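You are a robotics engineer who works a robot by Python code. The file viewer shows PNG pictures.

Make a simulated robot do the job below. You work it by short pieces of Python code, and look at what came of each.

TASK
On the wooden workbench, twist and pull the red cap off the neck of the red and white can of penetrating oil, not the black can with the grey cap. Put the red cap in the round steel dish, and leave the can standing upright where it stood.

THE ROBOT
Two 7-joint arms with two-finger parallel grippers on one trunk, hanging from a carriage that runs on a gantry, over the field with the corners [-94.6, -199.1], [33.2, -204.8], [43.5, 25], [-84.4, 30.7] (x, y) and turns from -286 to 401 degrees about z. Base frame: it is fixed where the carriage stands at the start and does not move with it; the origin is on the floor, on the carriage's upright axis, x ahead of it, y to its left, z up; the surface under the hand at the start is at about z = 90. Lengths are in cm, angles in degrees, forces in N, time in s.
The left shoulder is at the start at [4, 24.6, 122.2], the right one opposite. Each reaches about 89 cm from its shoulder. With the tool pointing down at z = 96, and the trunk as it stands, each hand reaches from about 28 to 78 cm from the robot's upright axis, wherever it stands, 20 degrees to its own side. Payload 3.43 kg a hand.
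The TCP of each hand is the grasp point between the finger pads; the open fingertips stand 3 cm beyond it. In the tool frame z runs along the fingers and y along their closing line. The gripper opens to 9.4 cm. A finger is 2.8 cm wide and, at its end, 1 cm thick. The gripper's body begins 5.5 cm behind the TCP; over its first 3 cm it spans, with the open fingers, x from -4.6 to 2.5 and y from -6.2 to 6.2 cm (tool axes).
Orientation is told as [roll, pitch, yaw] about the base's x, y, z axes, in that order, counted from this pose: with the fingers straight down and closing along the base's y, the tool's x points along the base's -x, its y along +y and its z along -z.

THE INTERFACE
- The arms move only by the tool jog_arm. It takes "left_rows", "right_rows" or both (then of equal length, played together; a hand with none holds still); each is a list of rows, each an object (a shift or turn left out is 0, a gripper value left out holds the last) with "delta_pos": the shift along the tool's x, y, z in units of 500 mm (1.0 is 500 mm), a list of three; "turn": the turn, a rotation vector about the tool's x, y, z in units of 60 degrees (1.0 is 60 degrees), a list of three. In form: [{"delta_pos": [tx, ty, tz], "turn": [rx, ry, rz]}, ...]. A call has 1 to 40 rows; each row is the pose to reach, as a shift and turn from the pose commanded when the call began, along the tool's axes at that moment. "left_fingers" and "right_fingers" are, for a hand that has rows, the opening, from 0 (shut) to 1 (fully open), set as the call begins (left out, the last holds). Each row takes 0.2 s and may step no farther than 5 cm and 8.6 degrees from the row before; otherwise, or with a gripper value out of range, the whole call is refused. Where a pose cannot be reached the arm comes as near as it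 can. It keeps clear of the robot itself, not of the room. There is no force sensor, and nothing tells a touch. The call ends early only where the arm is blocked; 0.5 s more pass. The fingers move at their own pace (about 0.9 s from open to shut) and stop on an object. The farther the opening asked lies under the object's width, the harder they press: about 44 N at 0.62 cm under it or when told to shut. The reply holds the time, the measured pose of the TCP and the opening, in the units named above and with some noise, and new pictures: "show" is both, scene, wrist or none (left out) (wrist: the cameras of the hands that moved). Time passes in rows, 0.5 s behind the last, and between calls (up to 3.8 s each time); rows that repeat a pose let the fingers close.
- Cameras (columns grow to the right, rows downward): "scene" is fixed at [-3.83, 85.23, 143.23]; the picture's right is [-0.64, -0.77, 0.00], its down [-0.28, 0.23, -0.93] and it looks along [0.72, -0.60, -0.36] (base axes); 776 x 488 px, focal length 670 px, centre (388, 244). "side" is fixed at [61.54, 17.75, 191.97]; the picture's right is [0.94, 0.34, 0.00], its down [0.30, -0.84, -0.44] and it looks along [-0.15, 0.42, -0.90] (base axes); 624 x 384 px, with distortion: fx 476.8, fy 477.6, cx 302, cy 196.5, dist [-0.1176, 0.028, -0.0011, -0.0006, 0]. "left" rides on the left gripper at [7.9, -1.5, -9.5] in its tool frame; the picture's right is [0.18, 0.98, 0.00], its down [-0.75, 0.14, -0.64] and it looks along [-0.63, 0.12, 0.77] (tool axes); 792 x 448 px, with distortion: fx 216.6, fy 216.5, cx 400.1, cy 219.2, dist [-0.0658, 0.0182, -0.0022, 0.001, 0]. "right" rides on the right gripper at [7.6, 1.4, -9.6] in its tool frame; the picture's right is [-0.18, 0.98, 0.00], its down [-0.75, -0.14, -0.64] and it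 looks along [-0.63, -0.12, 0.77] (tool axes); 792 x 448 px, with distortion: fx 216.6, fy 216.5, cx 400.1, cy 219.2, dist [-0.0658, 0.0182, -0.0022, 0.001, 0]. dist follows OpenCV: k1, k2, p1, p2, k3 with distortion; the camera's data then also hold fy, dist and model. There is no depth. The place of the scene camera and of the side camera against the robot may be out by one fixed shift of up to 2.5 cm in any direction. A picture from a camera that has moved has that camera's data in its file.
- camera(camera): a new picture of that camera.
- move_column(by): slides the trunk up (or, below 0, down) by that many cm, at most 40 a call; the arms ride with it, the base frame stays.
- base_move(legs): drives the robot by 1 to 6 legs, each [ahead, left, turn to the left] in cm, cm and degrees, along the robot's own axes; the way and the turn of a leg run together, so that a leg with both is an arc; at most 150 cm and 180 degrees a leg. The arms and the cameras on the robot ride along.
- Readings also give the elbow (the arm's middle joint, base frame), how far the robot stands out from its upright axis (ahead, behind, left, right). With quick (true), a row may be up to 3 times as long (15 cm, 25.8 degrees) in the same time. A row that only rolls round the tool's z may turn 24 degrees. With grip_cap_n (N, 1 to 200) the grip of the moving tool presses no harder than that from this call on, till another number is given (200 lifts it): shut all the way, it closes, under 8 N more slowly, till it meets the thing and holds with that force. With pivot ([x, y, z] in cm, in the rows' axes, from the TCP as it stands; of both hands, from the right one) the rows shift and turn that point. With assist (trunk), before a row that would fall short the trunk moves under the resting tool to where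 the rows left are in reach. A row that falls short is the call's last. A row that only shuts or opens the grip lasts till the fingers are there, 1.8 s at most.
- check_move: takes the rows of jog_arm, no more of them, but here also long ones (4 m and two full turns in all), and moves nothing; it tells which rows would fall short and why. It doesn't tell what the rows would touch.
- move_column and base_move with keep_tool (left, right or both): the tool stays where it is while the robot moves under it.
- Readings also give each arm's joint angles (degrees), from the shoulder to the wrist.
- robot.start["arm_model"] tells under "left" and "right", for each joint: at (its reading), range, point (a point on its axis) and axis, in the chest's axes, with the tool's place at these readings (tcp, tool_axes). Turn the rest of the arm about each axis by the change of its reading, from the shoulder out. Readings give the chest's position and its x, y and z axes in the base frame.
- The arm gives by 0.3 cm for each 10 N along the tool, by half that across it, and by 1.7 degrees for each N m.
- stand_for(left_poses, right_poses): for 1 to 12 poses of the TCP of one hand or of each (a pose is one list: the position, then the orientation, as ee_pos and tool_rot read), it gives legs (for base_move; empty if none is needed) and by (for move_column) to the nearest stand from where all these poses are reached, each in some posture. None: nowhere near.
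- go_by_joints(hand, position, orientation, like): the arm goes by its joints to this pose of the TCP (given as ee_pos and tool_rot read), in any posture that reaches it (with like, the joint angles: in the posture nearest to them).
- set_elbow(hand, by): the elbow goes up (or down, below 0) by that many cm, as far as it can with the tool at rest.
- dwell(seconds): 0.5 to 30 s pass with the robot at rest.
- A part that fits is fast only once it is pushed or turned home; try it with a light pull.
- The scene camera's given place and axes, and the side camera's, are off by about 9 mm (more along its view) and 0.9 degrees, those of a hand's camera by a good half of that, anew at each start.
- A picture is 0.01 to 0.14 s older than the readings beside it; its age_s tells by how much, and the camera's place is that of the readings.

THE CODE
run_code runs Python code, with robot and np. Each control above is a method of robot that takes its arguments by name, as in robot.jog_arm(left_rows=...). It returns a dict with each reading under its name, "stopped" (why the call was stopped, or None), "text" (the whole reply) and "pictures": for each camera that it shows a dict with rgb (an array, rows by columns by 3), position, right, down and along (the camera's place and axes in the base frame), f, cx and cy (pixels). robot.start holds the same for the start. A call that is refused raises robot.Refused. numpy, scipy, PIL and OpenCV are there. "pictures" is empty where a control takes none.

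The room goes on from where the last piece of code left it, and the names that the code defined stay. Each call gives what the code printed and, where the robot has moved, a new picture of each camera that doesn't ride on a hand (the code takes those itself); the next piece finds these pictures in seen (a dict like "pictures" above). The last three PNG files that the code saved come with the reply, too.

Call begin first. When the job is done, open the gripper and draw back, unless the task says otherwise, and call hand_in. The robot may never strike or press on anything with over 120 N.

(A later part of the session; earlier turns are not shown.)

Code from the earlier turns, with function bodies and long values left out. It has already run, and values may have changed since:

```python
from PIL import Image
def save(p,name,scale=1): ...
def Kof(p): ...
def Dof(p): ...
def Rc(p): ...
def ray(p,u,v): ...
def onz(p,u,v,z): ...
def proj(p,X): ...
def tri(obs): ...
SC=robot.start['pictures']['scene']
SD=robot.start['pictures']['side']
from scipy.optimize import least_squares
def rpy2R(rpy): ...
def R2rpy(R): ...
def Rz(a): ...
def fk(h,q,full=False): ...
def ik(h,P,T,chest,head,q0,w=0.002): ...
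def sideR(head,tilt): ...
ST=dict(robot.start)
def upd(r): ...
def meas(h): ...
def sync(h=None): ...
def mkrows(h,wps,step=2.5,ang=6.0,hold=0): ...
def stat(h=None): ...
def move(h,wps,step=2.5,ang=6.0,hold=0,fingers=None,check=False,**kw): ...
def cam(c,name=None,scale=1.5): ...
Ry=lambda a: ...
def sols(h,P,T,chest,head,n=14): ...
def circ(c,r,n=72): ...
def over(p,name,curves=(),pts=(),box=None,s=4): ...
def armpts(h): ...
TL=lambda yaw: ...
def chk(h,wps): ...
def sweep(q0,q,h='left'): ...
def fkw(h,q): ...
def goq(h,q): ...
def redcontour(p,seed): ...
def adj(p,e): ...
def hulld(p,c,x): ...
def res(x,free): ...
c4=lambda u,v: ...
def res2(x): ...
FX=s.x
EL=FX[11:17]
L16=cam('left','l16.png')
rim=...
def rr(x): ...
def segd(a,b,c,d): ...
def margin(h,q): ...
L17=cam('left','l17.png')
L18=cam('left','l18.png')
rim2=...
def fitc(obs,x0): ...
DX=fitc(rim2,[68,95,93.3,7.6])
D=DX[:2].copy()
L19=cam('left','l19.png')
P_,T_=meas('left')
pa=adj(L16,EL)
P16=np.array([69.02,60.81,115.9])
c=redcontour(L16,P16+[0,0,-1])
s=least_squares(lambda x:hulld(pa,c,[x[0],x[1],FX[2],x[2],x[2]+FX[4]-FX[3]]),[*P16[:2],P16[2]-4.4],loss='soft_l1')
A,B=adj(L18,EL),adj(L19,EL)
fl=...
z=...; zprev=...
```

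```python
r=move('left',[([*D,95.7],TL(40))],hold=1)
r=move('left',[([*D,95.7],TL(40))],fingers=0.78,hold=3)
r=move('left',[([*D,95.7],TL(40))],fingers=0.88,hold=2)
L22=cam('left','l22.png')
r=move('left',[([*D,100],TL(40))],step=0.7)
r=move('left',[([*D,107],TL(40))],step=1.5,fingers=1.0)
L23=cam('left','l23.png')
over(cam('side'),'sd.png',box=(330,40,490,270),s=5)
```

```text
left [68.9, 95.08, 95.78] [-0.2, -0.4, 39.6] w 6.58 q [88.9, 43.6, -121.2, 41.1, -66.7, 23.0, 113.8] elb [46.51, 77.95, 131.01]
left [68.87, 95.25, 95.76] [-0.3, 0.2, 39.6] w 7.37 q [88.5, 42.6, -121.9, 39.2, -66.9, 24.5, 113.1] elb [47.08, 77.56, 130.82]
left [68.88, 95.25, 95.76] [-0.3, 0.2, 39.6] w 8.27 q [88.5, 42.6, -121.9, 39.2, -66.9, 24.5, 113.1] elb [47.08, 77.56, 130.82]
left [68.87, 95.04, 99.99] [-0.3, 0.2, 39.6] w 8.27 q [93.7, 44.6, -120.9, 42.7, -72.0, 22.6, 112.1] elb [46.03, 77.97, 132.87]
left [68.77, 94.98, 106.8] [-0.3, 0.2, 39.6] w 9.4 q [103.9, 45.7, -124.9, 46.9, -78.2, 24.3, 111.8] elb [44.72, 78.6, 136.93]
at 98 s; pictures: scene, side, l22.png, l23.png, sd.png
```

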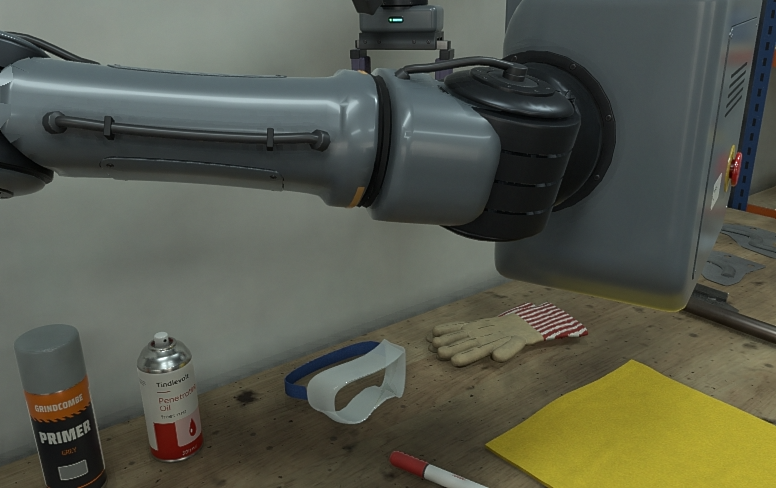

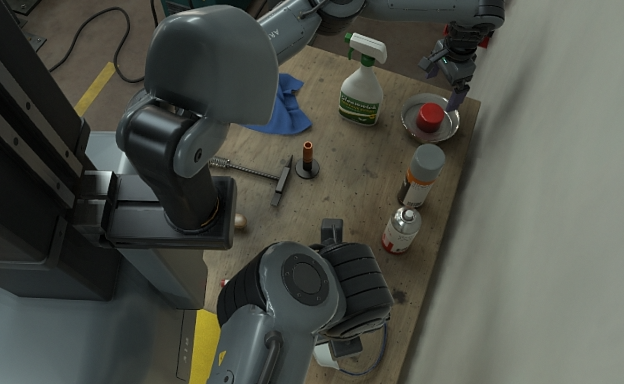

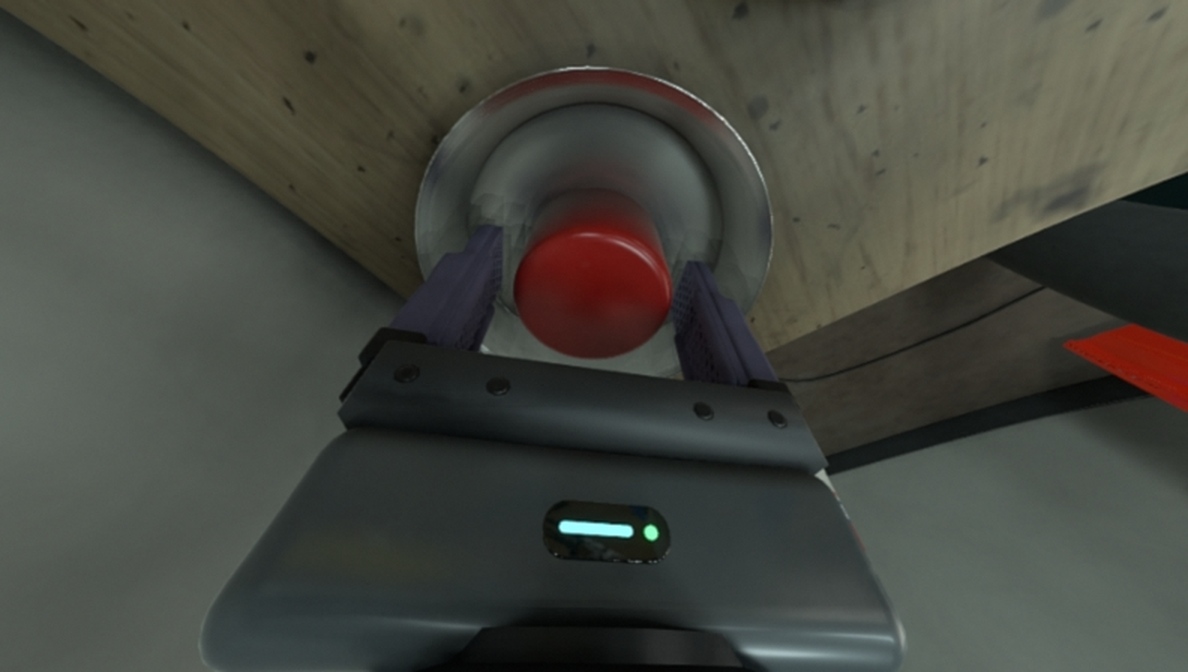

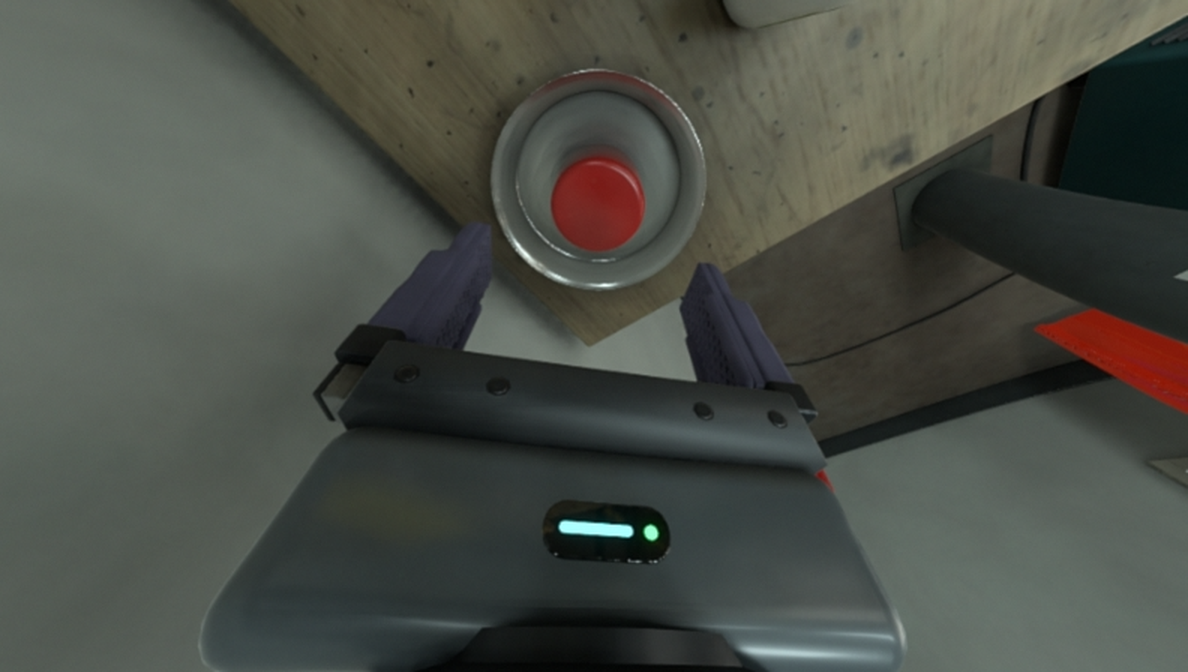

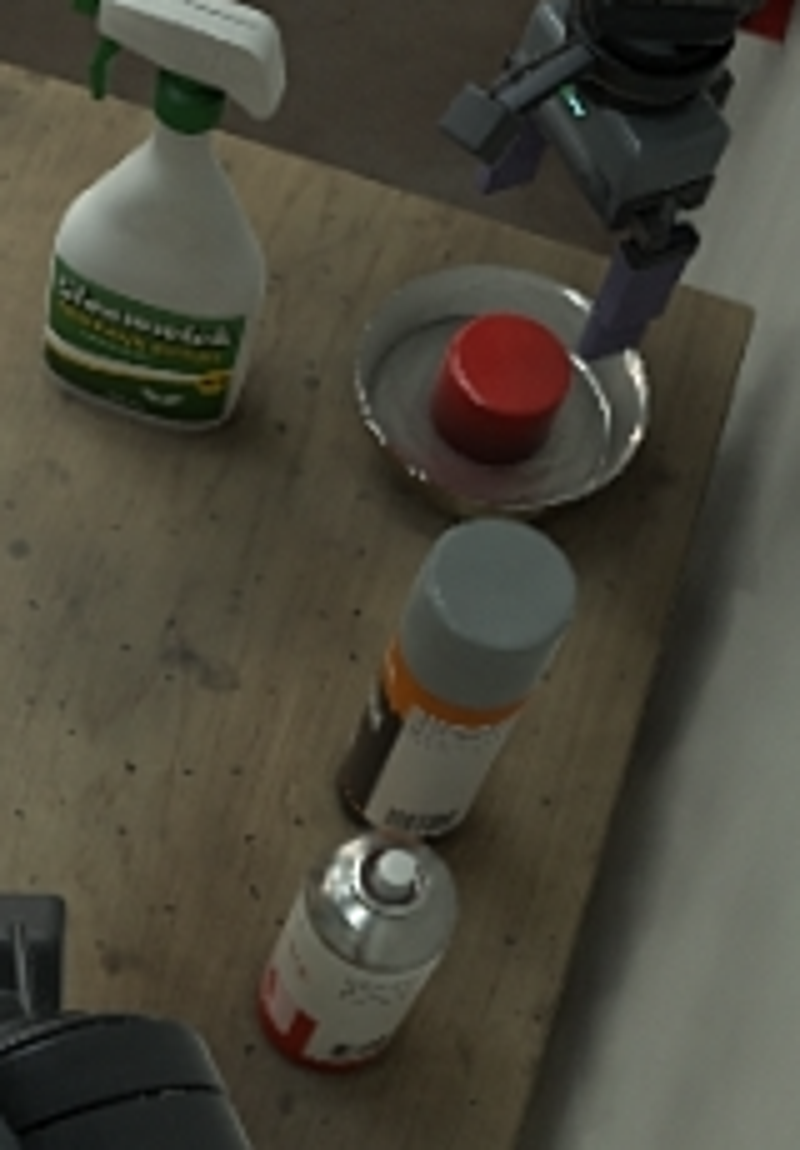

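```python
wl=[([69,90,113],TL(40)),([67.5,80,119],TL(35)),([63,75,126],TL(20))]
chk('left',wl);r=move('left',wl,step=2)
r=upd(robot.base_move(legs=[[-28,0,0]]));sync();stat();print(r['stopped'],ST['robot x, y, heading'])
S1=cam('scene');D1=cam('side')
Image.fromarray(np.hstack([SD['rgb'],D1['rgb']]).astype(np.uint8)).resize((1872,576),Image.LANCZOS).save('cmp_side.png')
Image.fromarray(np.vstack([SC['rgb'][250:],S1['rgb'][250:]]).astype(np.uint8)).resize((1397,857),Image.LANCZOS).save('cmp_scene.png')
```

```text
every row is in reach
left [63.01, 74.92, 125.81] [0.1, -0.4, 19.8] w 9.4 q [149.6, 49.9, -138.8, 103.3, -84.5, 33.3, 130.5] elb [33.91, 77.13, 151.71]
left [36.47, 66.05, 126.01] [0.1, -0.3, 19.8] w 9.4 q [149.5, 49.9, -138.8, 103.3, -84.6, 33.4, 130.5] elb [7.07, 68.16, 151.94]
right [34.97, 20.17, 132.01] [-0.1, 0.3, -56.4] w 9.37 q [156.4, 22.2, -107.7, 125.7, -55.6, 54.1, -83.9] elb [33.72, -11.61, 162.3]
None [5.5, 16.0, 18.6]
at 103 s; pictures: scene, side, cmp_side.png, cmp_scene.png
```

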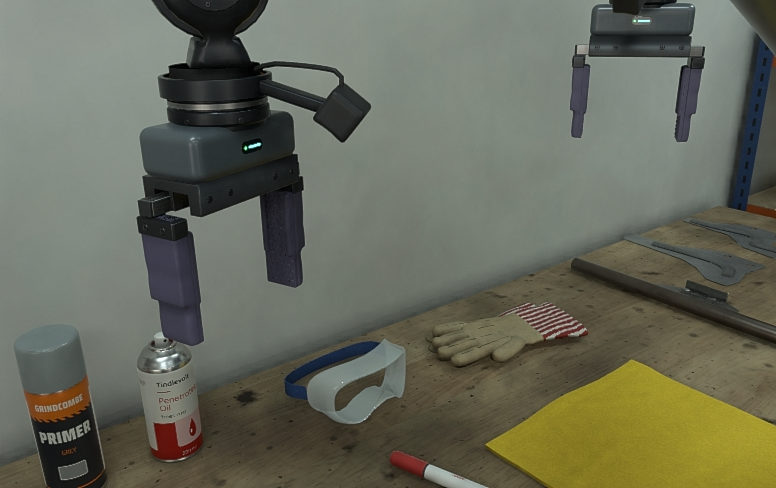

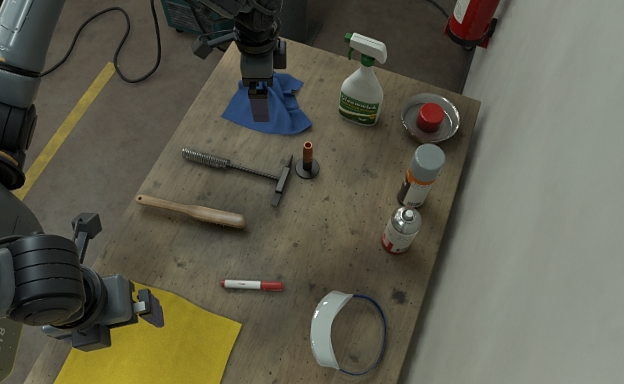

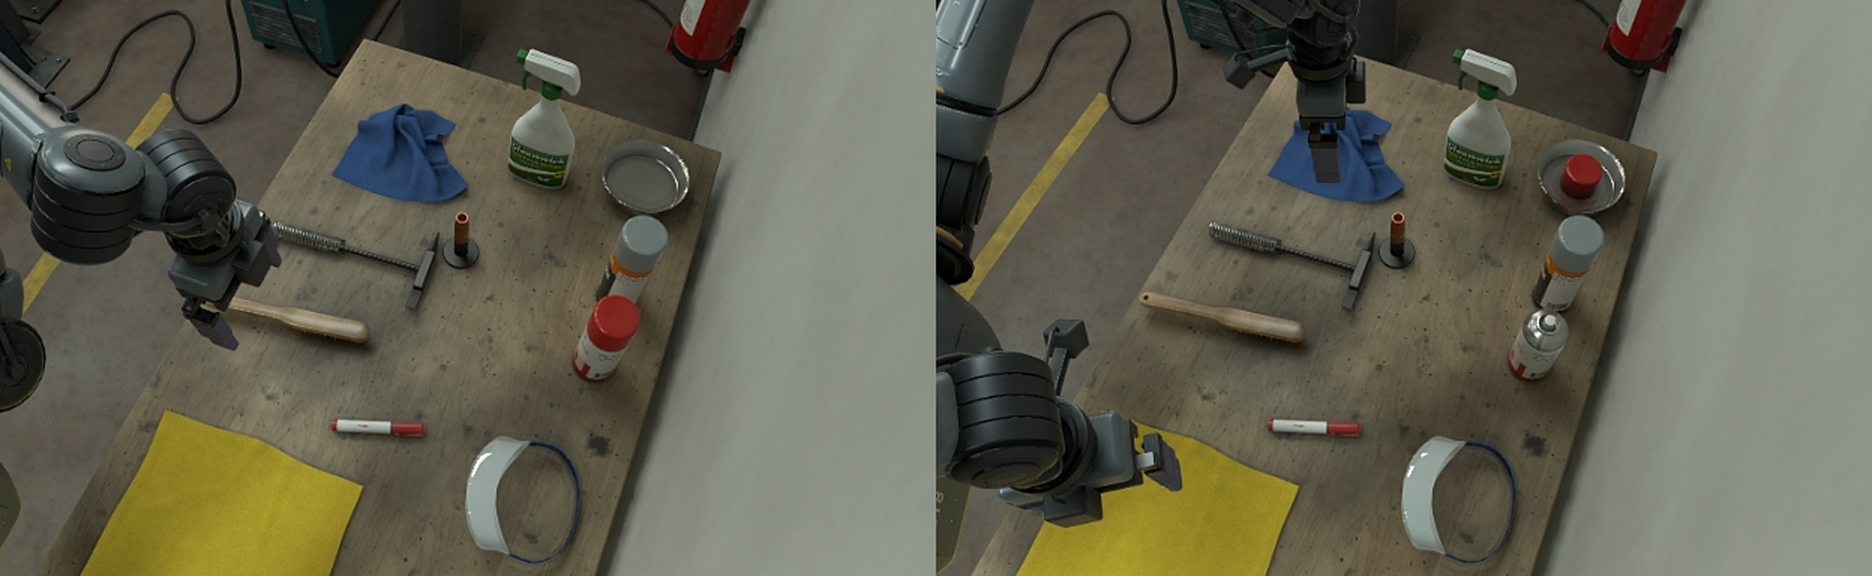

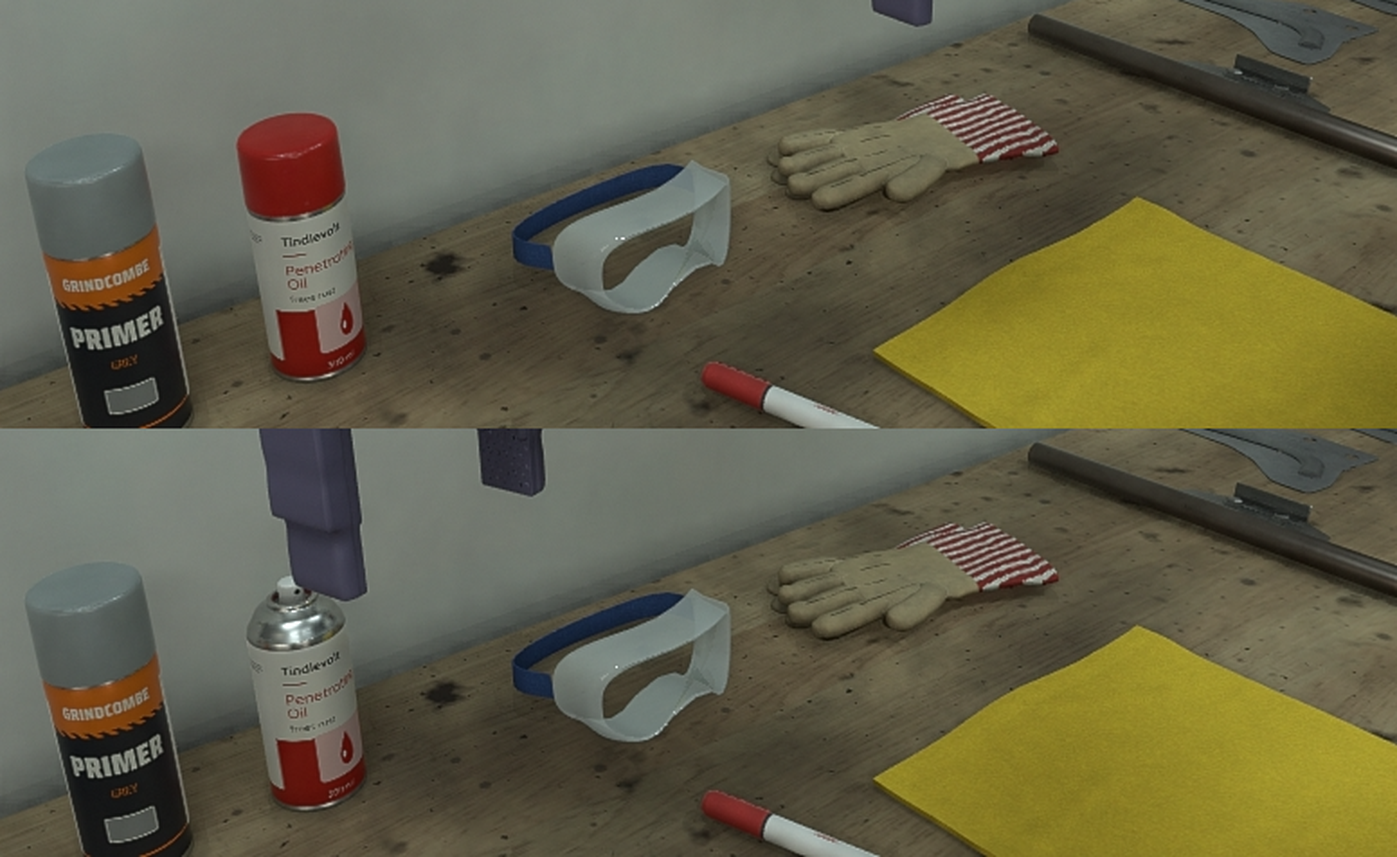

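Request:
hand_in()

```text
Handed in.
```

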